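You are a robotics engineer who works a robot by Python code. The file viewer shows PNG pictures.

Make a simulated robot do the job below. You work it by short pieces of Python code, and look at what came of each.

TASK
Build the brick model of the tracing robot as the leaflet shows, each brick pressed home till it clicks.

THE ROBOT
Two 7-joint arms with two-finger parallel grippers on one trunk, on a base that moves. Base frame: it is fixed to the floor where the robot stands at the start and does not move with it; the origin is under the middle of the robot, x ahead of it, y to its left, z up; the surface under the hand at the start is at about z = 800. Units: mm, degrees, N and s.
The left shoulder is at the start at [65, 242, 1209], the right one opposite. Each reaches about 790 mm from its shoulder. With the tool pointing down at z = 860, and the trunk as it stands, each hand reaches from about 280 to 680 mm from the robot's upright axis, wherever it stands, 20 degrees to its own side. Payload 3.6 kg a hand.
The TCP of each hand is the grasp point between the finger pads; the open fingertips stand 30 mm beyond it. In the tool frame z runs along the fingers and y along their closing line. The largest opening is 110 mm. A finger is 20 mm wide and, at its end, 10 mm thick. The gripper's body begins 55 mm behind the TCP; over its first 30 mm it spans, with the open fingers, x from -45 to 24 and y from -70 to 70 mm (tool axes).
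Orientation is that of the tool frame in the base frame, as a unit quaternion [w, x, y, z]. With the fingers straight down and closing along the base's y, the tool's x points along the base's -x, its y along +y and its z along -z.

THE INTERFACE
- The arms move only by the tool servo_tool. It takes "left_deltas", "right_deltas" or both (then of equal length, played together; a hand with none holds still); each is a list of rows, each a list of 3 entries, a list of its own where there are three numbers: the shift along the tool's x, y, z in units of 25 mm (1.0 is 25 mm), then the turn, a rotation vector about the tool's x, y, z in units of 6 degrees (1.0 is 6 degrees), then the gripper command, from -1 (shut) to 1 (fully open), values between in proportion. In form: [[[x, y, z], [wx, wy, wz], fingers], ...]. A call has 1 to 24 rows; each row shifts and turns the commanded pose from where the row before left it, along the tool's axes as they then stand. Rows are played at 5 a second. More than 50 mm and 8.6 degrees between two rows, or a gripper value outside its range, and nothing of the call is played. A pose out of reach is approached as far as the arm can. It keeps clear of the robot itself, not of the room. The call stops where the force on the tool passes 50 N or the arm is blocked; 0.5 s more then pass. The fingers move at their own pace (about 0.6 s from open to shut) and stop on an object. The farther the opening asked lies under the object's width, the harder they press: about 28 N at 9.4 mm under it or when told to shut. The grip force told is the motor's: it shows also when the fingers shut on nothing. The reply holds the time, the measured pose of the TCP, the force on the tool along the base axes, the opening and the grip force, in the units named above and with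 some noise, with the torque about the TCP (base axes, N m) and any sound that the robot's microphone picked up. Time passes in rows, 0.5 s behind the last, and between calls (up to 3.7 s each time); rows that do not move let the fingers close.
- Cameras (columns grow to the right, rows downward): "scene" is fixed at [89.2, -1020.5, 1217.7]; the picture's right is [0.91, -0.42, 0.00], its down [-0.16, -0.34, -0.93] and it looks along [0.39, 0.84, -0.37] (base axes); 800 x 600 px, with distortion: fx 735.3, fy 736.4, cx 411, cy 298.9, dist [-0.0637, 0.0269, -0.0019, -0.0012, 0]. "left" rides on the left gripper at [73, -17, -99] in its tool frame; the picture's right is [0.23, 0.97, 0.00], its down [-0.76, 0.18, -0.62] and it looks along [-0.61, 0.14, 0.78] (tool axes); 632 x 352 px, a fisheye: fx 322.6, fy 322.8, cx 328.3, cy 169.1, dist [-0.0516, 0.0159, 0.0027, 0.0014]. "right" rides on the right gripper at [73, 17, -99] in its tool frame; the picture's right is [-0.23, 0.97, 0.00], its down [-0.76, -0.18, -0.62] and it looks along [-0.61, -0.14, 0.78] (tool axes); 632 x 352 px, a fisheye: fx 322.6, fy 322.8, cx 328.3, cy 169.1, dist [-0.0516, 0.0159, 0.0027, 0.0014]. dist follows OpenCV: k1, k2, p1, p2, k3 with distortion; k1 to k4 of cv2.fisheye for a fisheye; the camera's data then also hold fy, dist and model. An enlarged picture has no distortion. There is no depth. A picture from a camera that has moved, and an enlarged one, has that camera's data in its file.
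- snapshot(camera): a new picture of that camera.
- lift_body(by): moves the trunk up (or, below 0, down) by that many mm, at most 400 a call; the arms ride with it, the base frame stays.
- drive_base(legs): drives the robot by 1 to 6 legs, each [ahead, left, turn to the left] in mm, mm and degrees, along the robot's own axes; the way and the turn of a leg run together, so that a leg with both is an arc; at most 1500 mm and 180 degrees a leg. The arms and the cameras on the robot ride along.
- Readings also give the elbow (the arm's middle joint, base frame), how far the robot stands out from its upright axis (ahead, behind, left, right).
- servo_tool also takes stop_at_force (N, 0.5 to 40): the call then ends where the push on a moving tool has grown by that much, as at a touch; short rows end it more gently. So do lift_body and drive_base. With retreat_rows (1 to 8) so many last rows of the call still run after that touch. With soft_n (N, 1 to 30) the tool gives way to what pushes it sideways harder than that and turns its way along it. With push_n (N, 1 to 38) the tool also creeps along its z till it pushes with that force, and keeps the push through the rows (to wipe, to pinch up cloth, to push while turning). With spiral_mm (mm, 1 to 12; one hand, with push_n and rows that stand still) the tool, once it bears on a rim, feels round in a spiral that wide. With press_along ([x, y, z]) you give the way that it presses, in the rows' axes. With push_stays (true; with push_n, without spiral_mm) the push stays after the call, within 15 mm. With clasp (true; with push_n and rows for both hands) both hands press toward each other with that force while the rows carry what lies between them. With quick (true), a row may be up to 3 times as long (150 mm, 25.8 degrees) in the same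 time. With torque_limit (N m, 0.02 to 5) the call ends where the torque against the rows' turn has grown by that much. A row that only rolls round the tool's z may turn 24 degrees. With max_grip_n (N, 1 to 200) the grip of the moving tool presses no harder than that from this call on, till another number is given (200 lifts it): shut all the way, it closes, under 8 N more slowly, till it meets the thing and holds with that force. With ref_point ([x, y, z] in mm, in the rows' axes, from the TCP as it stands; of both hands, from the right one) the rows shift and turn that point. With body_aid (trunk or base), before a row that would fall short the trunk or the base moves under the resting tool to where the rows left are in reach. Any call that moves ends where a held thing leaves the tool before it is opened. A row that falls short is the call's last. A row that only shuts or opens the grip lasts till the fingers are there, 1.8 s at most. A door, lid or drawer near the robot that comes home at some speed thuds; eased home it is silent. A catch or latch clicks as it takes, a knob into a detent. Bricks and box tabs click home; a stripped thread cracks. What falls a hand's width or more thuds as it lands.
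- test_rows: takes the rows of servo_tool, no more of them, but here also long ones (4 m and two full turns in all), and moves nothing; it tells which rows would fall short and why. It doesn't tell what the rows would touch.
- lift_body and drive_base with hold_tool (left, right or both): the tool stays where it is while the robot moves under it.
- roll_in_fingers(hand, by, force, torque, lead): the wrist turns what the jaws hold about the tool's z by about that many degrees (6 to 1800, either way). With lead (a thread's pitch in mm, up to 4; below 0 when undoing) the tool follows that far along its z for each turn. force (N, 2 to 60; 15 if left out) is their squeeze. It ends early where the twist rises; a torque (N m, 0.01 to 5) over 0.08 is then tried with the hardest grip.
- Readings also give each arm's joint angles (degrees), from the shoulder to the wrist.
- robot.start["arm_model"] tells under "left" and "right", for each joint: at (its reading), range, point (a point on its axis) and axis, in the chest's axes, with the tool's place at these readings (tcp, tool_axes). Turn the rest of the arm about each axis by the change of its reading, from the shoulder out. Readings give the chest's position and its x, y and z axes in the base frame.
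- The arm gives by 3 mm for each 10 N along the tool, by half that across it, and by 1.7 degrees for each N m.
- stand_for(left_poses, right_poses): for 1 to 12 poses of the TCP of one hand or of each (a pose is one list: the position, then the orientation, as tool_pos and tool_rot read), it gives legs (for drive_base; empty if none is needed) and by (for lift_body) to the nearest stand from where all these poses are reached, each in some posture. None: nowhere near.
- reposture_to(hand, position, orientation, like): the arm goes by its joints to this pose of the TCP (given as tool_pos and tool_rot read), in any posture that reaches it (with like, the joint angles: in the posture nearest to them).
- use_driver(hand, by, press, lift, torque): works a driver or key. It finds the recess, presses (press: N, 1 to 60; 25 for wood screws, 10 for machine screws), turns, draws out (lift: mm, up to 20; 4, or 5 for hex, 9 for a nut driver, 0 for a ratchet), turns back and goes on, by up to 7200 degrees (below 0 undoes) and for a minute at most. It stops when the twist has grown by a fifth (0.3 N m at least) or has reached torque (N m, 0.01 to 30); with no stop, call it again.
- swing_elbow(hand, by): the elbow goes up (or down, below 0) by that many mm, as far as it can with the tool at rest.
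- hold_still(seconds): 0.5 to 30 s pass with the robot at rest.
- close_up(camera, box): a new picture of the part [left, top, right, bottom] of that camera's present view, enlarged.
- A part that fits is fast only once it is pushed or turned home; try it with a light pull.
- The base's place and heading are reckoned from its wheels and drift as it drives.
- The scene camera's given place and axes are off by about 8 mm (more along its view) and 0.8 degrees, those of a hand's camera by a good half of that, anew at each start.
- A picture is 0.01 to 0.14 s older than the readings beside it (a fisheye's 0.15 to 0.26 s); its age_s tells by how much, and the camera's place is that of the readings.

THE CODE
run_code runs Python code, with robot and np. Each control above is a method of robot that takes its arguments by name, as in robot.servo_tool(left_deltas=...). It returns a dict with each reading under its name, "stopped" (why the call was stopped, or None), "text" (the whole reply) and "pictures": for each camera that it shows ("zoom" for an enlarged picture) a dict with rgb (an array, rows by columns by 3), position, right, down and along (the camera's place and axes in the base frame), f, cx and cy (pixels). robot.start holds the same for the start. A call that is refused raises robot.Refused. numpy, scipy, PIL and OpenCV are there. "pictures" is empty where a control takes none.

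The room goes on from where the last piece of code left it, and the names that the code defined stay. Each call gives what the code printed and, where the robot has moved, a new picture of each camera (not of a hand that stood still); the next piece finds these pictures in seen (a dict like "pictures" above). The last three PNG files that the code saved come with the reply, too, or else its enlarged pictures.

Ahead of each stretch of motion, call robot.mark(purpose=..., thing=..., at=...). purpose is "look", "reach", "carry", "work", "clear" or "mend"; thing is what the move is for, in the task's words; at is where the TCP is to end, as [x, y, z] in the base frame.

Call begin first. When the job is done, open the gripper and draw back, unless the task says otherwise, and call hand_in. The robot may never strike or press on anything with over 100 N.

Request:
begin()

```text
The code runs in /workdir/runs/start0.
clock: 0.0
left_tool_pos: [348.0, 10.5, 1112.0]
left_tool_rot: [0.0, 0.0, 1.0, 0.0]
left_contact_force: [-0.1, -0.1, 0.3]
left_wrist_torque: [0.01, 0.01, 0.02]
left_opening: 110.1
left_gripper_force: 0.1
left_joint angles: [119.2, 16.0, -93.7, 113.9, 141.7, -101.1, 127.4]
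left_elbow: [352.3, 300.4, 1323.6]
right_tool_pos: [353.0, -447.4, 1081.2]
right_tool_rot: [0.0, -0.001, 1.0, -0.001]
right_contact_force: [0.3, 0.2, 0.5]
right_wrist_torque: [-0.01, -0.01, 0.0]
right_opening: 110.0
right_gripper_force: 0.0
right_joint angles: [42.4, 92.1, -24.4, 118.4, 138.9, -122.4, 70.0]
right_elbow: [86.4, -552.9, 1221.7]
trunk travel left (down, up): [-325.0, 438.0]
robot x, y, heading: [1.6, -2.2, 0.1]
stands out: [426.0, 270.0, 355.0, 619.0]
chest position: [45.0, -0.8, 1212.3]
chest axes: [[0.992, 0.0, -0.1264], [0.0, 1.0, 0.0002], [0.1264, -0.0002, 0.992]]
at 0 s; pictures: scene, right, left
```

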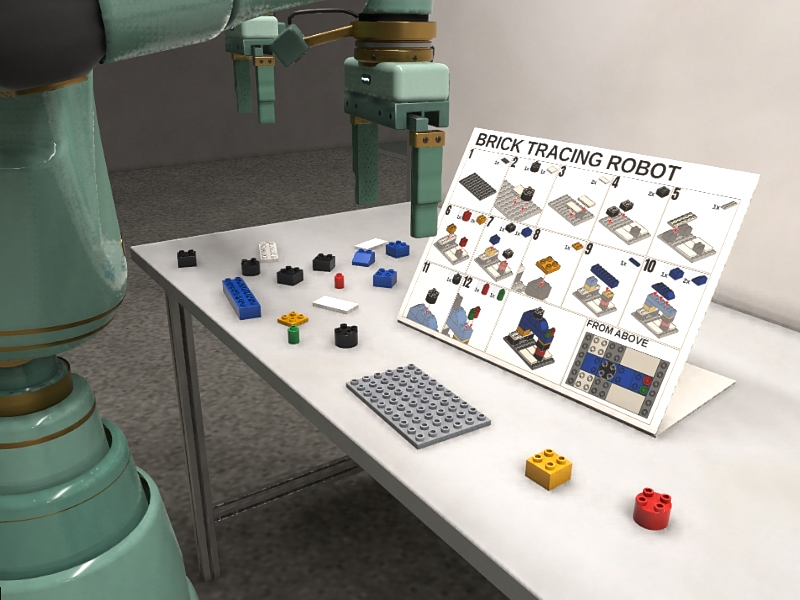

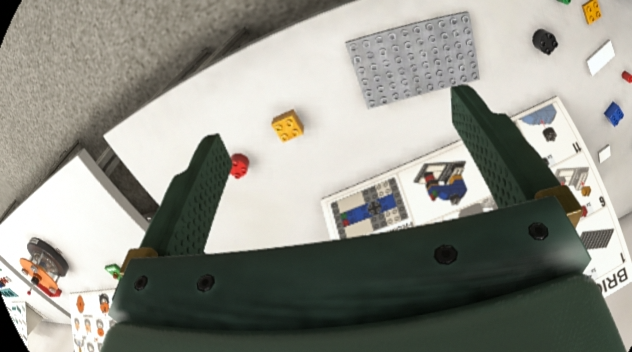

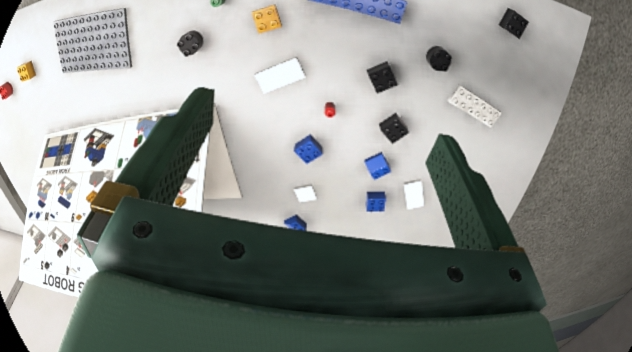

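```python
from PIL import Image
import cv2
print(robot.start.keys())
print(robot.start['text'])
for k,v in robot.start['pictures'].items():
    print(k,{a:(b if a!='rgb' else b.shape) for a,b in v.items()})
r=robot.close_up(camera='scene',box=[440,120,640,270])
z=r['pictures']['zoom']; print({a:(b if a!='rgb' else b.shape) for a,b in z.items()})
Image.fromarray(z['rgb']).save('z1.png')
r=robot.close_up(camera='scene',box=[580,140,780,290])
Image.fromarray(r['pictures']['zoom']['rgb']).save('z2.png')
r=robot.close_up(camera='scene',box=[390,220,590,370])
Image.fromarray(r['pictures']['zoom']['rgb']).save('z3.png')
```

```text
dict_keys(['stopped', 'text', 'clock', 'left_tool_pos', 'left_tool_rot', 'left_contact_force', 'left_wrist_torque', 'left_opening', 'left_gripper_force', 'left_joint angles', 'left_elbow', 'right_tool_pos', 'right_tool_rot', 'right_contact_force', 'right_wrist_torque', 'right_opening', 'right_gripper_force', 'right_joint angles', 'right_elbow', 'trunk travel left (down, up)', 'robot x, y, heading', 'stands out', 'chest position', 'chest axes', 'pictures', 'arm_model'])
clock: 0.0
left_tool_pos: [348.0, 10.5, 1112.0]
left_tool_rot: [0.0, 0.0, 1.0, 0.0]
left_contact_force: [-0.1, -0.1, 0.3]
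left_wrist_torque: [0.01, 0.01, 0.02]
left_opening: 110.1
left_gripper_force: 0.1
left_joint angles: [119.2, 16.0, -93.7, 113.9, 141.7, -101.1, 127.4]
left_elbow: [352.3, 300.4, 1323.6]
right_tool_pos: [353.0, -447.4, 1081.2]
right_tool_rot: [0.0, -0.001, 1.0, -0.001]
right_contact_force: [0.3, 0.2, 0.5]
right_wrist_torque: [-0.01, -0.01, 0.0]
right_opening: 110.0
right_gripper_force: 0.0
right_joint angles: [42.4, 92.1, -24.4, 118.4, 138.9, -122.4, 70.0]
right_elbow: [86.4, -552.9, 1221.7]
trunk travel left (down, up): [-325.0, 438.0]
robot x, y, heading: [1.6, -2.2, 0.1]
stands out: [426.0, 270.0, 355.0, 619.0]
chest position: [45.0, -0.8, 1212.3]
chest axes: [[0.992, 0.0, -0.1264], [0.0, 1.0, 0.0002], [0.1264, -0.0002, 0.992]]
scene {'position': array([   89.2, -1020.5,  1217.7]), 'right': array([ 0.9088, -0.4173,  0.    ]), 'down': array([-0.1554, -0.3384, -0.9281]), 'along': array([ 0.3873,  0.8434, -0.3724]), 'f': 735.3, 'cx': 411.0, 'cy': 298.9, 'fy': 736.4, 'dist': array([-0.0637,  0.0269, -0.0019, -0.0012,  0.    ]), 'model': 'radial', 'age_s': 0.031, 'rgb': (600, 800, 3)}
right {'position': array([ 277.7, -429.7, 1179.9]), 'right': array([ 2.248e-01,  9.744e-01, -8.000e-04]), 'down': array([ 0.7617, -0.1753,  0.6238]), 'along': array([ 0.6077, -0.1408, -0.7815]), 'f': 322.6, 'cx': 328.3, 'cy': 169.1, 'fy': 322.8, 'dist': array([-0.0516,  0.0159,  0.0027,  0.0014]), 'model': 'fisheye', 'age_s': 0.185, 'rgb': (352, 632, 3)}
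left {'position': array([ 274.7,   -6.2, 1211.6]), 'right': array([-0.2296,  0.9733,  0.0011]), 'down': array([0.7614, 0.1789, 0.6232]), 'along': array([ 0.6063,  0.1438, -0.7821]), 'f': 322.6, 'cx': 328.3, 'cy': 169.1, 'fy': 322.8, 'dist': array([-0.0516,  0.0159,  0.0027,  0.0014]), 'model': 'fisheye', 'age_s': 0.219, 'rgb': (352, 632, 3)}
{'position': array([   89.2, -1020.5,  1217.7]), 'right': array([ 0.9088, -0.4173,  0.    ]), 'down': array([-0.1554, -0.3384, -0.9281]), 'along': array([ 0.3873,  0.8434, -0.3724]), 'f': 2907.1, 'cx': -114.7, 'cy': 713.8, 'age_s': 0.031, 'rgb': (602, 800, 3)}
at 0 s; pictures: z1.png, z2.png, z3.png
```

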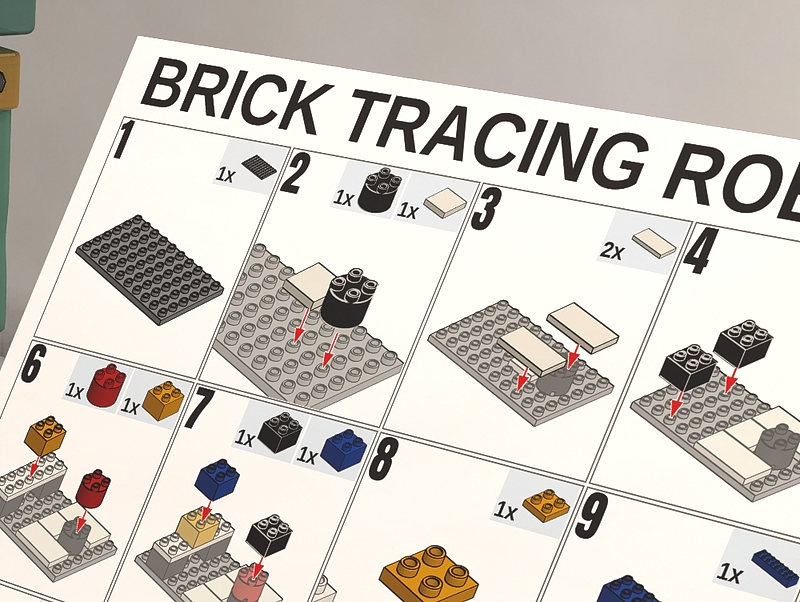

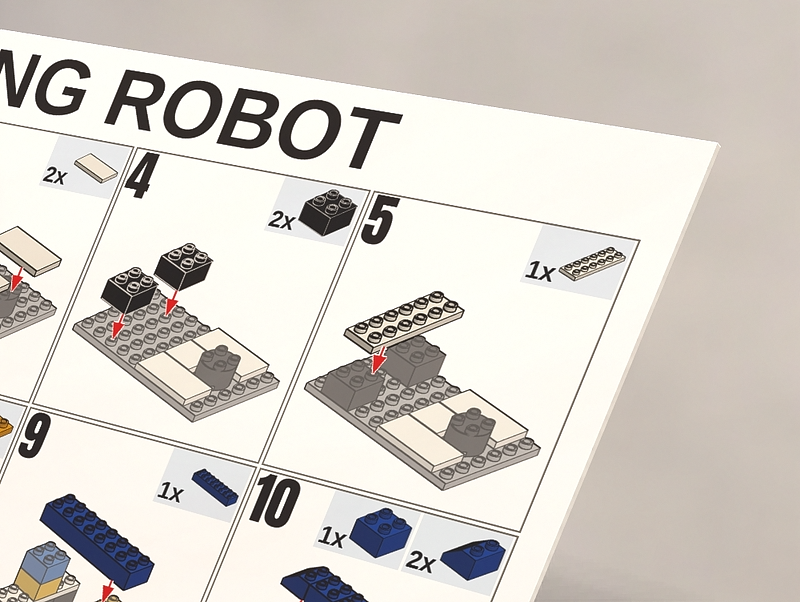

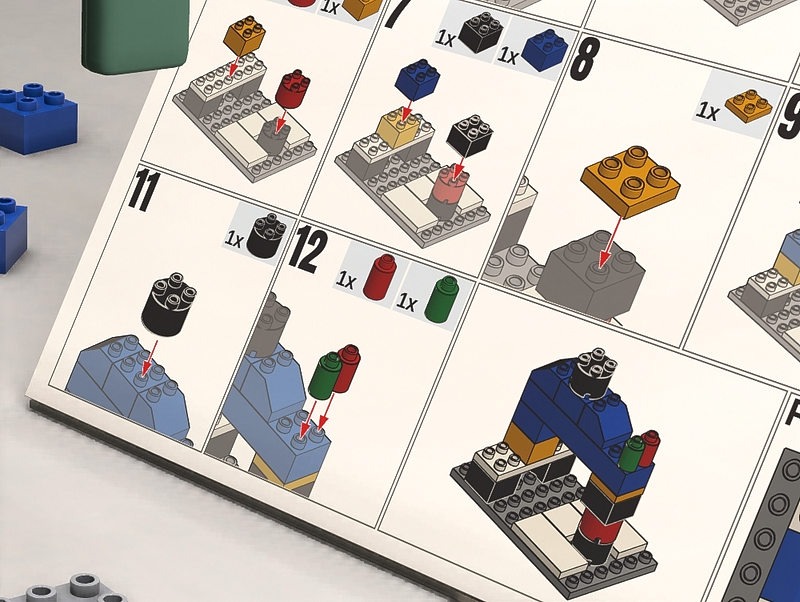

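```python
def proj(p,P):
    P=np.atleast_2d(np.array(P,float))
    R=np.array([p['right'],p['down'],p['along']]); c=(P-np.array(p['position']))@R.T
    x=c[:,0]/c[:,2]; y=c[:,1]/c[:,2]
    m=p.get('model'); f=p['f']; fy=p.get('fy',f)
    if m=='radial':
        k1,k2,p1,p2,k3=p['dist']; r2=x*x+y*y; g=1+k1*r2+k2*r2**2+k3*r2**3
        x,y=x*g+2*p1*x*y+p2*(r2+2*x*x), y*g+p1*(r2+2*y*y)+2*p2*x*y
    elif m=='fisheye':
        k=p['dist']; r=np.hypot(c[:,0],c[:,1]); th=np.arctan2(r,c[:,2]); td=th*(1+k[0]*th**2+k[1]*th**4+k[2]*th**6+k[3]*th**8)
        x=c[:,0]/np.maximum(r,1e-9)*td; y=c[:,1]/np.maximum(r,1e-9)*td
    return np.stack([f*x+p['cx'],fy*y+p['cy']],1)
def ray(p,uv):
    uv=np.atleast_2d(np.array(uv,float)); f=p['f']; fy=p.get('fy',f); m=p.get('model')
    K=np.array([[f,0,p['cx']],[0,fy,p['cy']],[0,0,1]])
    if m=='radial': xy=cv2.undistortPoints(uv[:,None,:],K,np.array(p['dist']))[:,0]; d=np.c_[xy,np.ones(len(xy))]
    elif m=='fisheye':
        x=(uv[:,0]-p['cx'])/f; y=(uv[:,1]-p['cy'])/fy; td=np.hypot(x,y); th=td.copy(); k=p['dist']
        for i in range(20): th=td/(1+k[0]*th**2+k[1]*th**4+k[2]*th**6+k[3]*th**8)
        s=np.sin(th)/np.maximum(td,1e-9); d=np.c_[x*s,y*s,np.cos(th)]
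    else: d=np.c_[(uv[:,0]-p['cx'])/f,(uv[:,1]-p['cy'])/fy,np.ones(len(uv))]
    R=np.array([p['right'],p['down'],p['along']]); d=d@R
    return d/np.linalg.norm(d,axis=1,keepdims=True)
def hit(p,uv,z):
    d=ray(p,uv); o=np.array(p['position']); t=(z-o[2])/d[:,2]; return o+d*t[:,None]
S0=robot.start['pictures']['scene']; L0=robot.start['pictures']['left']; R0=robot.start['pictures']['right']
cs=np.array([[474,127],[760,174],[657,433],[398,317]],float)
d=ray(S0,cs); Rs=np.array([S0['right'],S0['down'],S0['along']]); c=d@Rs.T; xy=c[:,:2]/c[:,2:]
W,H=2800,1980
Hm=cv2.getPerspectiveTransform(np.float32([[0,0],[W,0],[W,H],[0,H]]),np.float32(xy))
uu,vv=np.meshgrid(np.arange(W),np.arange(H)); q=np.stack([uu,vv,np.ones_like(uu)],-1)@Hm.T; q=q[...,:2]/q[...,2:]
mos=np.zeros((H,W,3),np.uint8); best=np.zeros((H,W))
for x0 in range(390,760,100):
  for y0 in range(120,440,75):
    z=robot.close_up(camera='scene',box=[x0,y0,min(800,x0+133),y0+100])['pictures']['zoom']
    mx=(q[...,0]*z['f']+z['cx']).astype(np.float32); my=(q[...,1]*z['f']+z['cy']).astype(np.float32)
    h,w=z['rgb'].shape[:2]; sc=np.minimum(np.minimum(mx,w-1-mx),np.minimum(my,h-1-my))
    im=cv2.remap(z['rgb'],mx,my,cv2.INTER_CUBIC); m=sc>best; mos[m]=im[m]; best[m]=sc[m]
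Image.fromarray(mos).resize((1400,990)).save('leaf.png')
Image.fromarray(mos[200:850,0:1700]).save('l1.png')
Image.fromarray(mos[1300:1980,1100:2800]).save('l2.png')
```

```text
at 0 s; pictures: leaf.png, l1.png, l2.png
```

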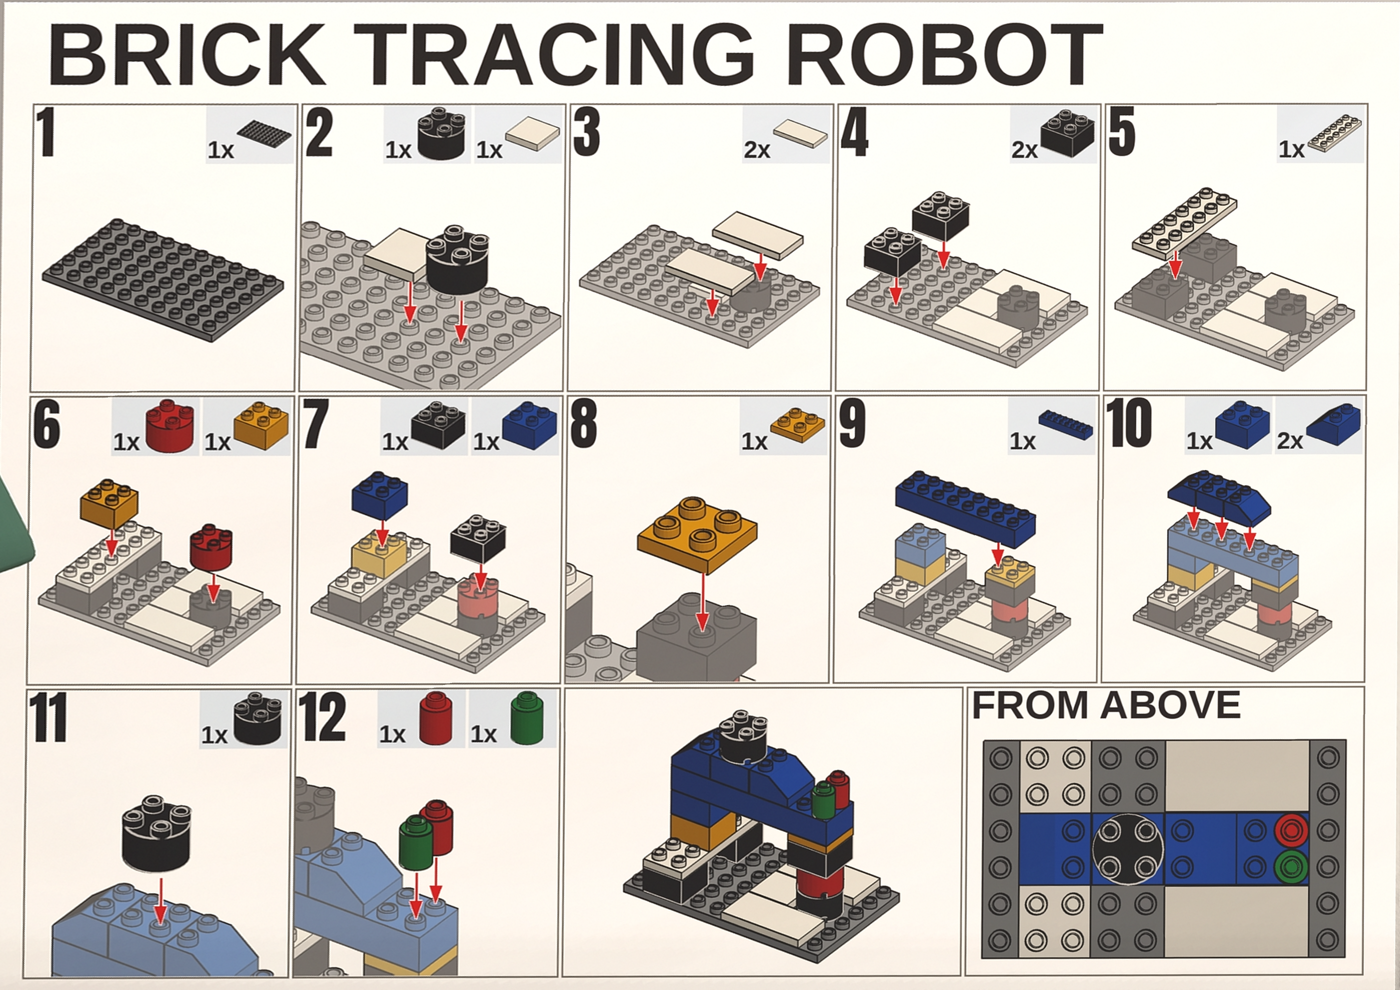

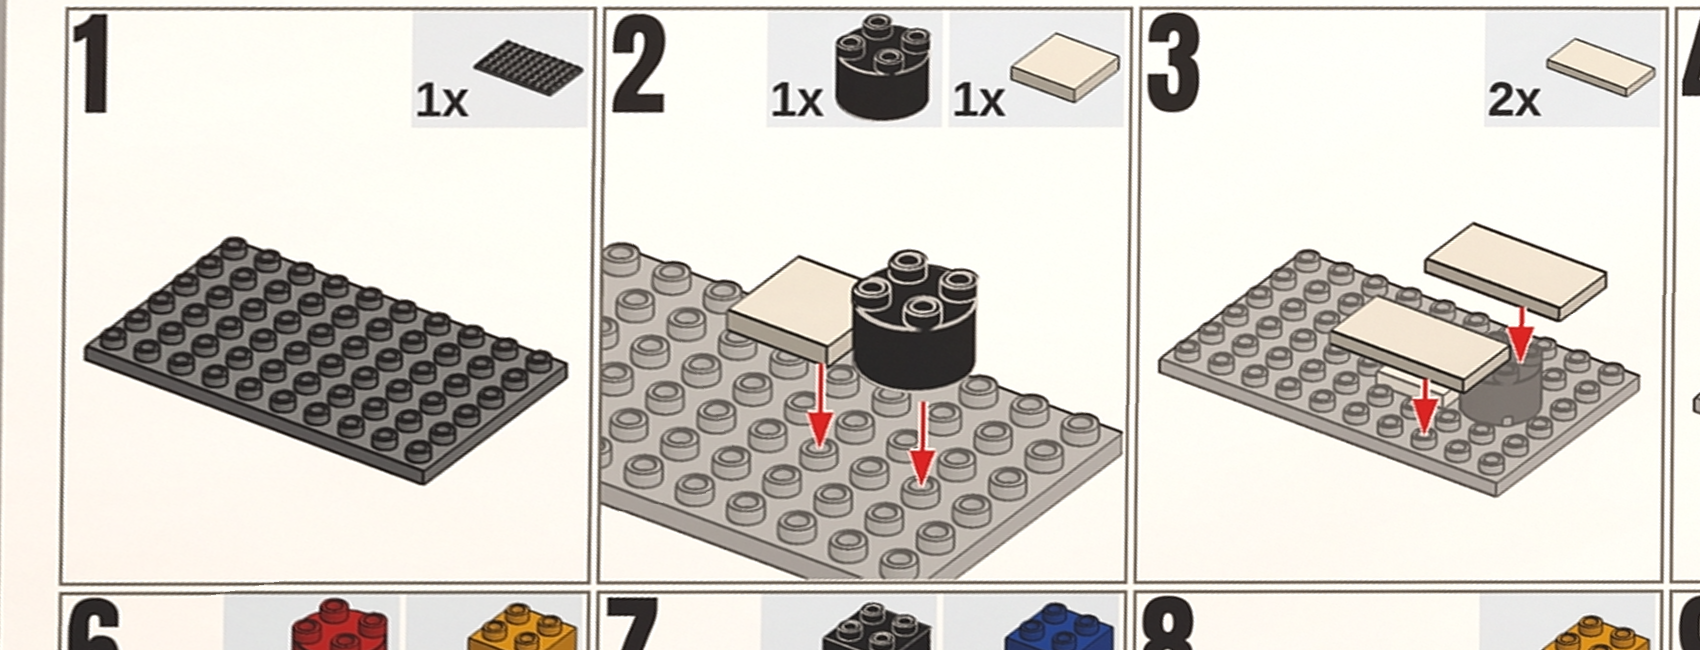

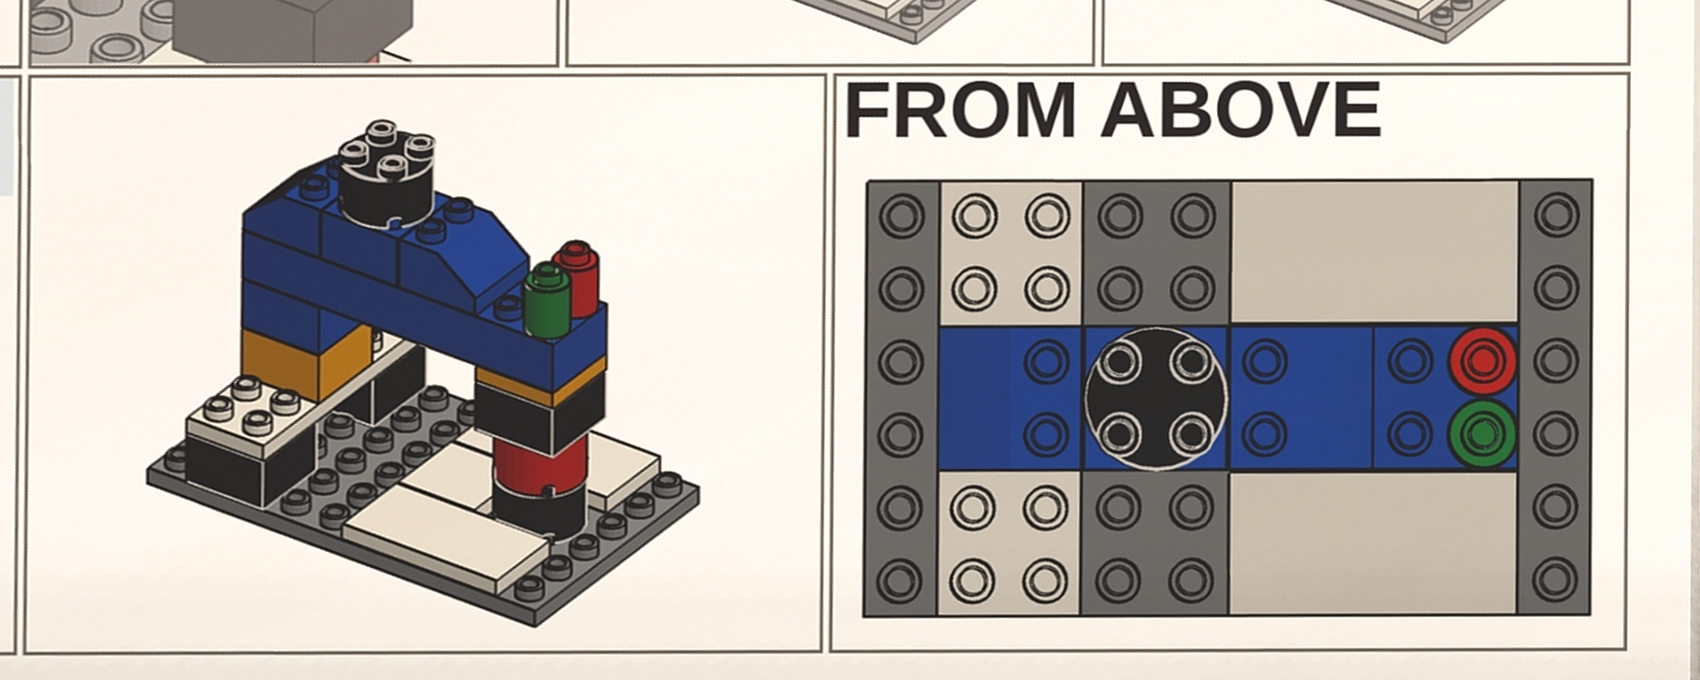

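```python
Image.fromarray(mos[200:790,1650:2760]).resize((1665,885)).save('l1.png')
Image.fromarray(mos[780:1380,40:1680]).save('l2.png')
Image.fromarray(mos[780:1380,1650:2760]).resize((1665,900)).save('l3.png')
```

```text
at 0 s; pictures: l1.png, l2.png, l3.png
```

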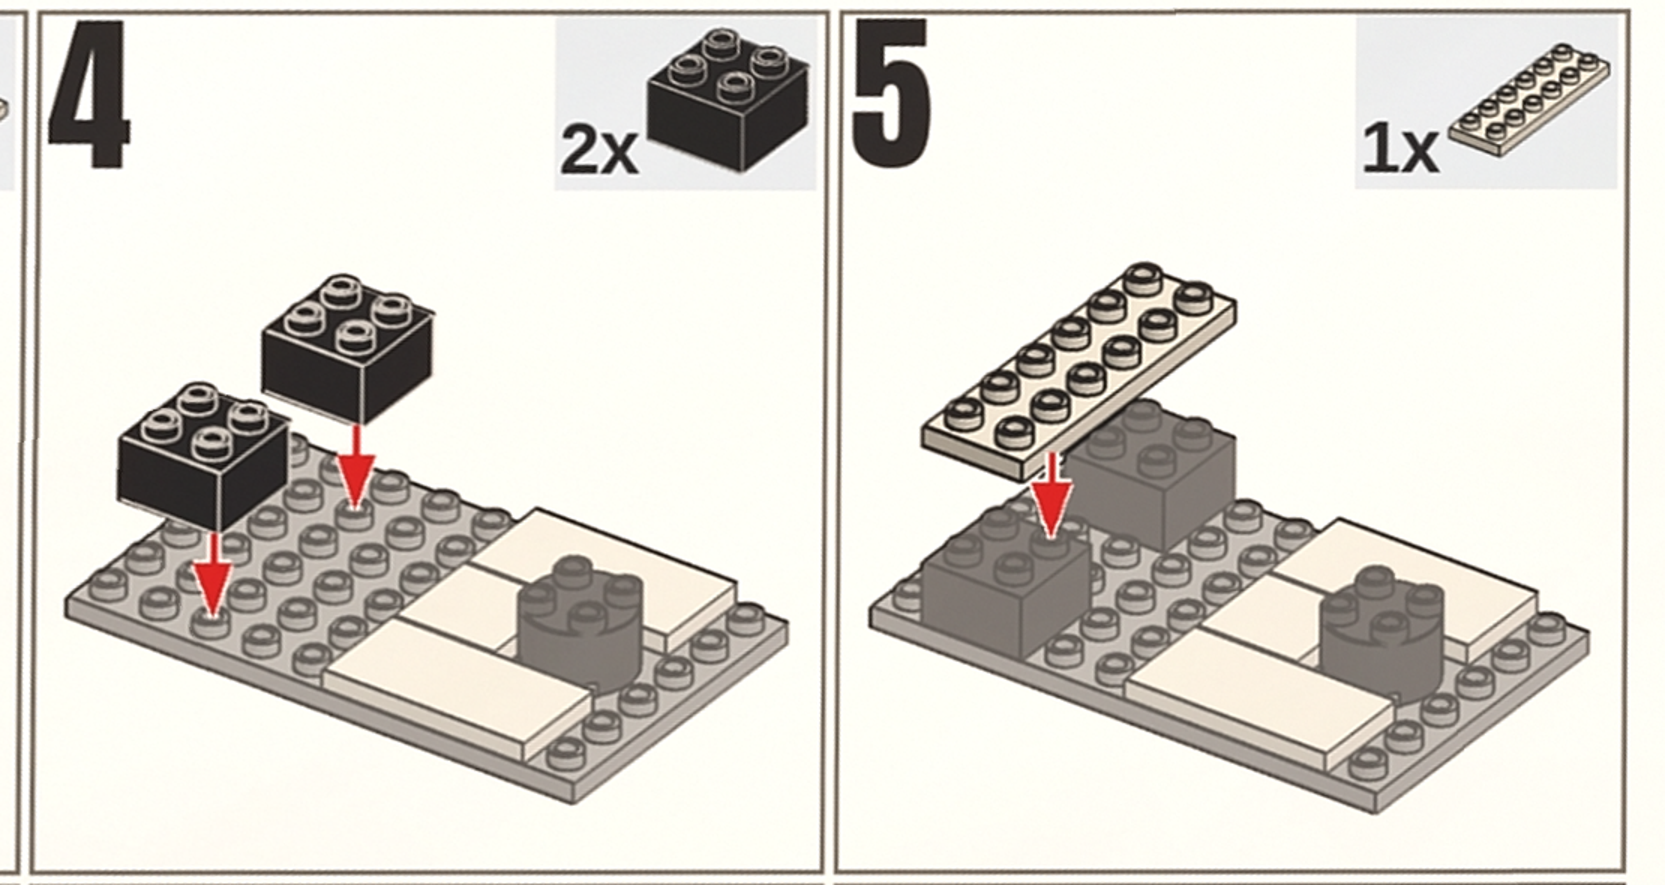

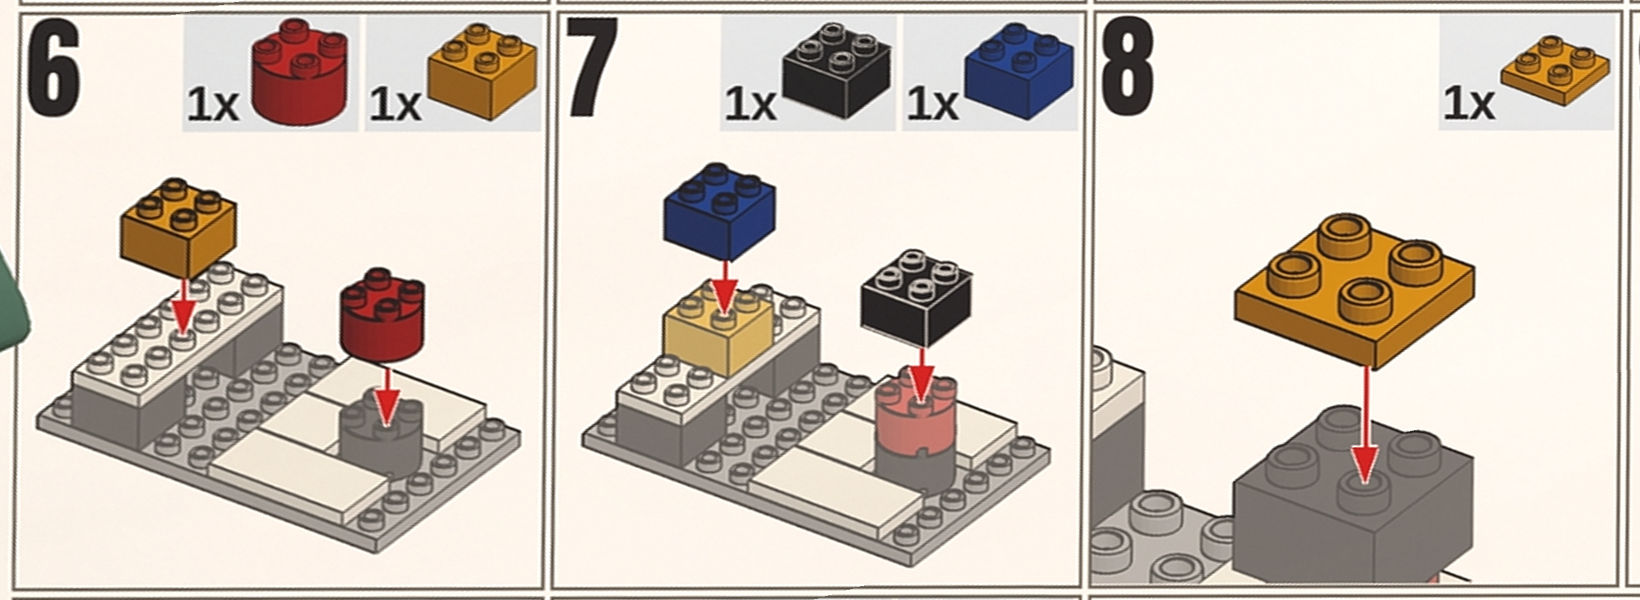

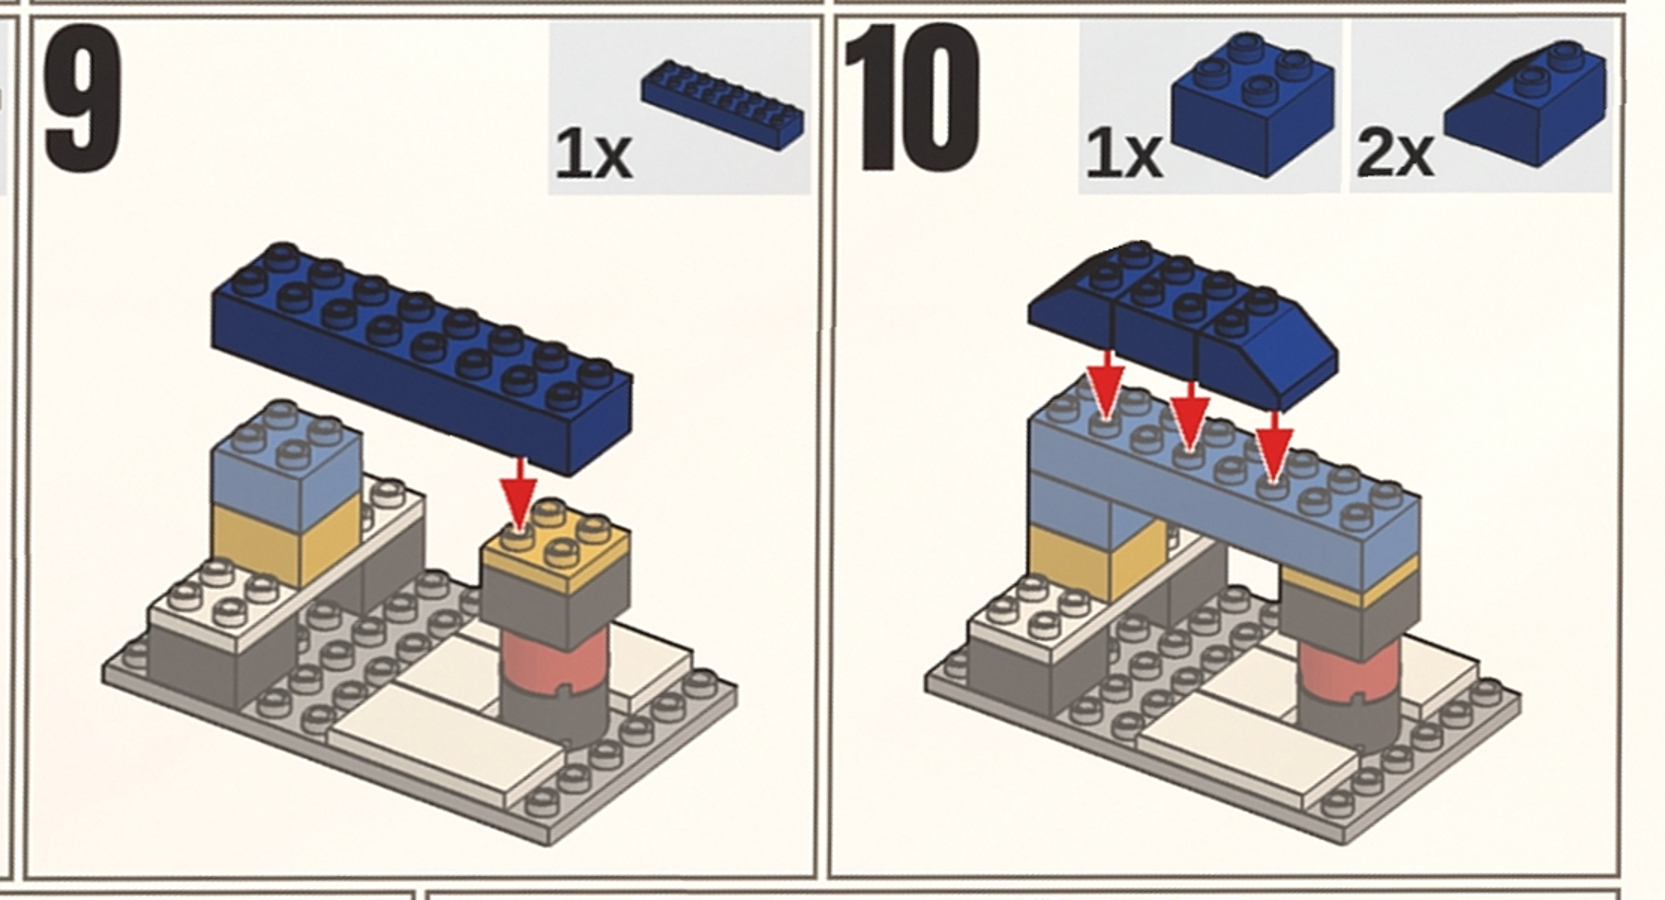

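```python
def cu(cam,box,name=None):
    z=robot.close_up(camera=cam,box=[int(round(b)) for b in box])['pictures']['zoom']
    if name: Image.fromarray(z['rgb']).save(name)
    return z
za=cu('scene',[160,215,320,335],'z1.png'); zb=cu('scene',[270,225,430,355],'z2.png'); zc=cu('scene',[335,340,505,460],'z3.png')
```

```text
at 0 s; pictures: z1.png, z2.png, z3.png
```

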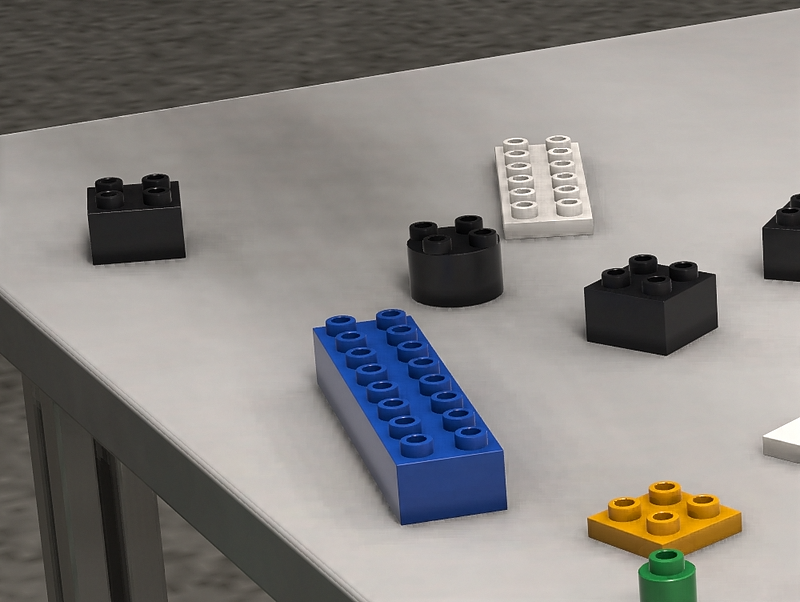

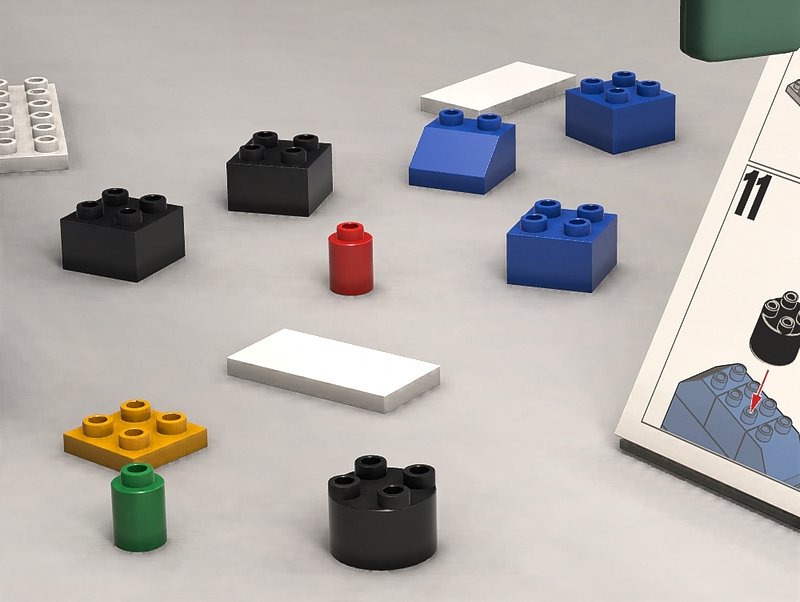

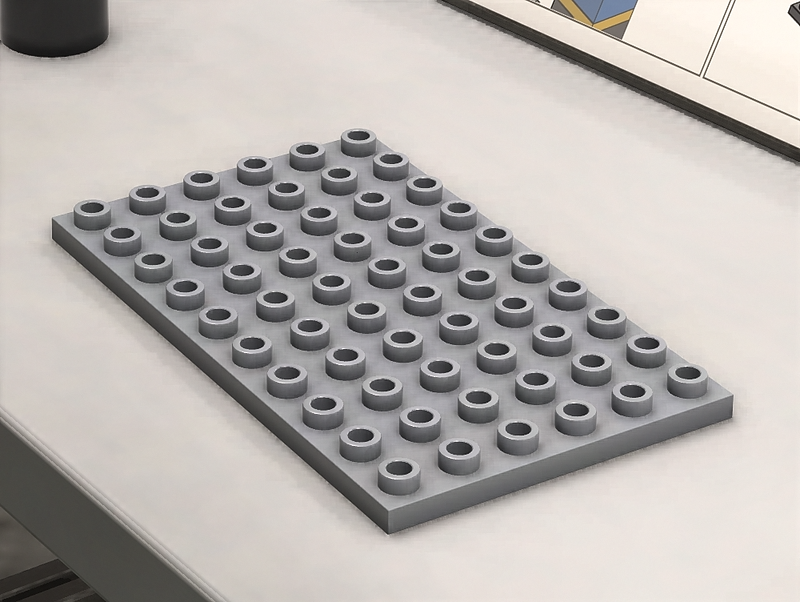

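```python
la=cu('left',[170,0,420,140],'z1.png'); lb=cu('left',[270,110,450,240],'z2.png'); lc=cu('left',[350,0,560,150],'z3.png')
for z in (la,lb,lc): print({a:(b if a!='rgb' else b.shape) for a,b in z.items()})
print(robot.start['arm_model'])
```

```text
{'position': array([ 274.7,   -6.2, 1211.6]), 'right': array([-0.2296,  0.9733,  0.0011]), 'down': array([0.7614, 0.1789, 0.6232]), 'along': array([ 0.6063,  0.1438, -0.7821]), 'f': 667.0, 'cx': 411.4, 'cy': 565.8, 'age_s': 0.219, 'rgb': (632, 632, 3)}
{'position': array([ 274.7,   -6.2, 1211.6]), 'right': array([-0.2296,  0.9733,  0.0011]), 'down': array([0.7614, 0.1789, 0.6232]), 'along': array([ 0.6063,  0.1438, -0.7821]), 'f': 1063.6, 'cx': 198.4, 'cy': 294.2, 'age_s': 0.219, 'rgb': (632, 632, 3)}
{'position': array([ 274.7,   -6.2, 1211.6]), 'right': array([-0.2296,  0.9733,  0.0011]), 'down': array([0.7614, 0.1789, 0.6232]), 'along': array([ 0.6063,  0.1438, -0.7821]), 'f': 641.5, 'cx': -43.4, 'cy': 581.3, 'age_s': 0.219, 'rgb': (632, 632, 3)}
{'left': {'at': [119.24, 15.97, -93.71, 113.88, 141.66, -101.06, 127.42], 'range': [[-66.0, 170.0], [-23.0, 147.0], [-147.0, 147.0], [2.0, 144.0], [-164.0, 164.0], [-164.0, 164.0], [-172.0, 172.0]], 'point': [[19.5, 173.9, 0.2], [19.5, 242.0, 0.2], [98.0, 267.7, 44.2], [289.0, 299.9, 149.1], [306.2, 204.8, 151.6], [288.2, 11.1, 128.3], [295.2, 11.1, 73.7]], 'axis': [[0.0, -1.0, 0.0002], [-0.4889, 0.0002, 0.8723], [-0.8387, -0.2753, -0.47], [0.4723, 0.062, -0.8792], [0.0915, 0.9887, 0.1189], [-0.746, 0.5257, 0.4088], [-0.1268, 0.0, 0.9919]], 'slides': [False, False, False, False, False, False, False], 'tcp': [312.3, 11.1, -60.2], 'tool_axes': [[-0.9919, -0.0007, -0.1268], [-0.0007, 1.0, -0.0001], [0.1268, 0.0, -0.9919]]}, 'right': {'at': [42.45, 92.09, -24.4, 118.36, 138.95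, -122.43, 70.04], 'range': [[-66.0, 170.0], [-23.0, 147.0], [-147.0, 147.0], [2.0, 144.0], [-164.0, 164.0], [-164.0, 164.0], [-172.0, 172.0]], 'point': [[19.4, -173.4, 0.2], [19.4, -241.5, 0.3], [17.1, -335.0, 2.8], [39.5, -553.7, 17.8], [130.2, -537.0, 46.7], [296.3, -446.7, 97.7], [303.2, -446.8, 43.2]], 'axis': [[0.0, -1.0, 0.0002], [-0.7376, -0.0001, -0.6752], [-0.0246, -0.9993, 0.0271], [-0.3098, 0.0334, 0.9502], [0.8481, 0.4614, 0.2603], [0.8709, -0.2952, -0.3929], [0.1262, -0.0016, -0.992]], 'slides': [False, False, False, False, False, False, False], 'tcp': [320.2, -447.0, -90.8], 'tool_axes': [[-0.992, -0.0015, -0.1262], [-0.0013, 1.0, -0.0018], [0.1262, -0.0016, -0.992]]}}
at 0 s; pictures: z1.png, z2.png, z3.png
```

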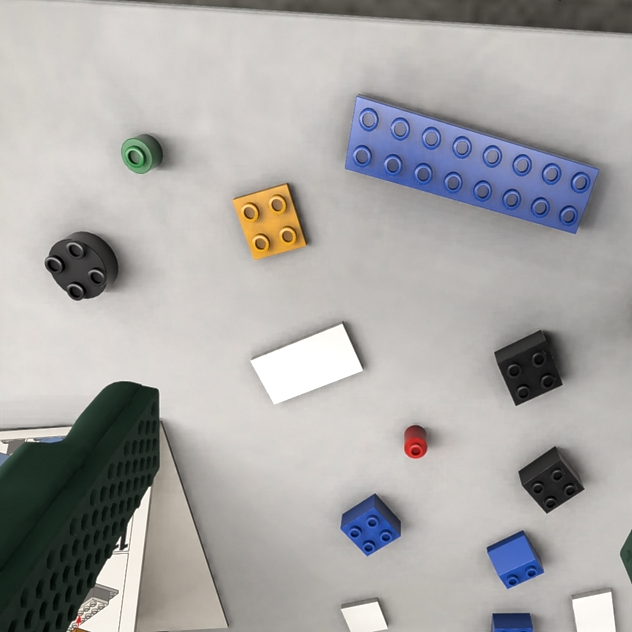

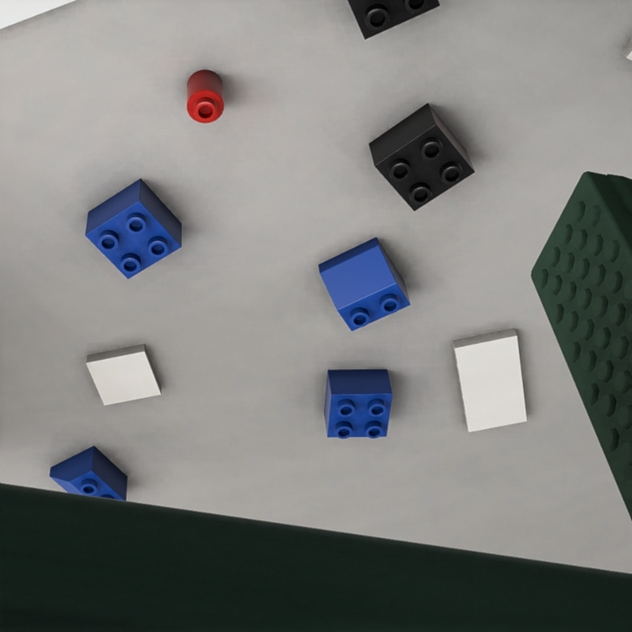

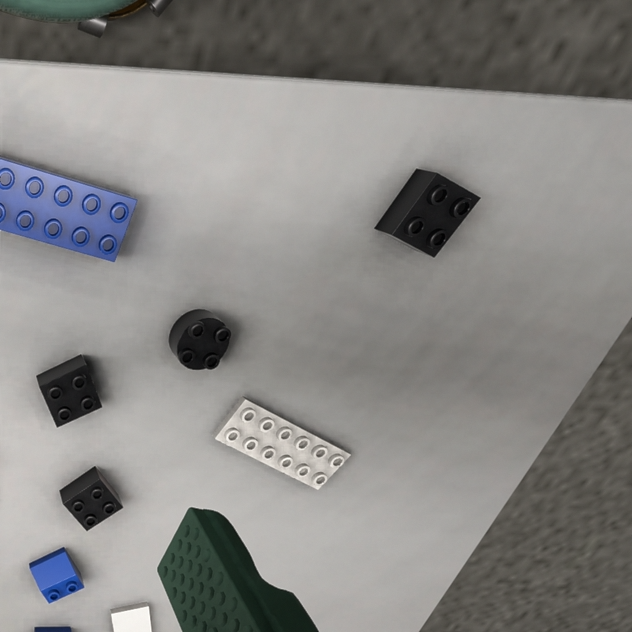

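```python
from PIL import ImageDraw
def ortho(ps,x0,x1,y0,y1,z,s=2.0,grid=None):
    # picture: up = +x, right = -y
    xs=np.arange(x1,x0,-1/s); ys=np.arange(y1,y0,-1/s)
    Y,X=np.meshgrid(ys,xs); P=np.c_[X.ravel(),Y.ravel(),np.full(X.size,z)]
    out=np.zeros(X.shape+(3,),np.uint8)
    if isinstance(ps,dict): ps=[ps]
    for p in ps:
        uv=proj(p,P).astype(np.float32); mx=uv[:,0].reshape(X.shape); my=uv[:,1].reshape(X.shape)
        h,w=p['rgb'].shape[:2]; m=(mx>=0)&(my>=0)&(mx<=w-1)&(my<=h-1)&(((P-p['position'])@p['along']).reshape(X.shape)>0)
        im=cv2.remap(p['rgb'],mx,my,cv2.INTER_CUBIC); out[m]=im[m]
    if grid:
        out=out.copy()
        for x in np.arange(np.ceil(x0/grid)*grid,x1,grid):
            v=int(round((x1-x)*s)); cv2.line(out,(0,v),(out.shape[1],v),(255,0,255),1); cv2.putText(out,'%g'%x,(2,v-2),0,0.45,(255,0,0),1)
        for y in np.arange(np.ceil(y0/grid)*grid,y1,grid):
            u=int(round((y1-y)*s)); cv2.line(out,(u,0),(u,out.shape[0]),(255,0,255),1); cv2.putText(out,'%g'%y,(u+2,12),0,0.45,(255,0,0),1)
    return out
ra=cu('right',[330,0,500,120]); rb=cu('right',[210,90,320,200])
Image.fromarray(ortho([L0,la,lc,lb],230,850,-450,420,810,1.6,50)).save('z1.png')
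Image.fromarray(ortho([R0,ra,rb],230,750,-750,0,806,1.6,50)).save('z2.png')
Image.fromarray(ortho([S0,za,zb,zc],230,850,-750,420,800,1.3,50)).save('z3.png')
```

```text
at 0 s; pictures: z1.png, z2.png, z3.png
```

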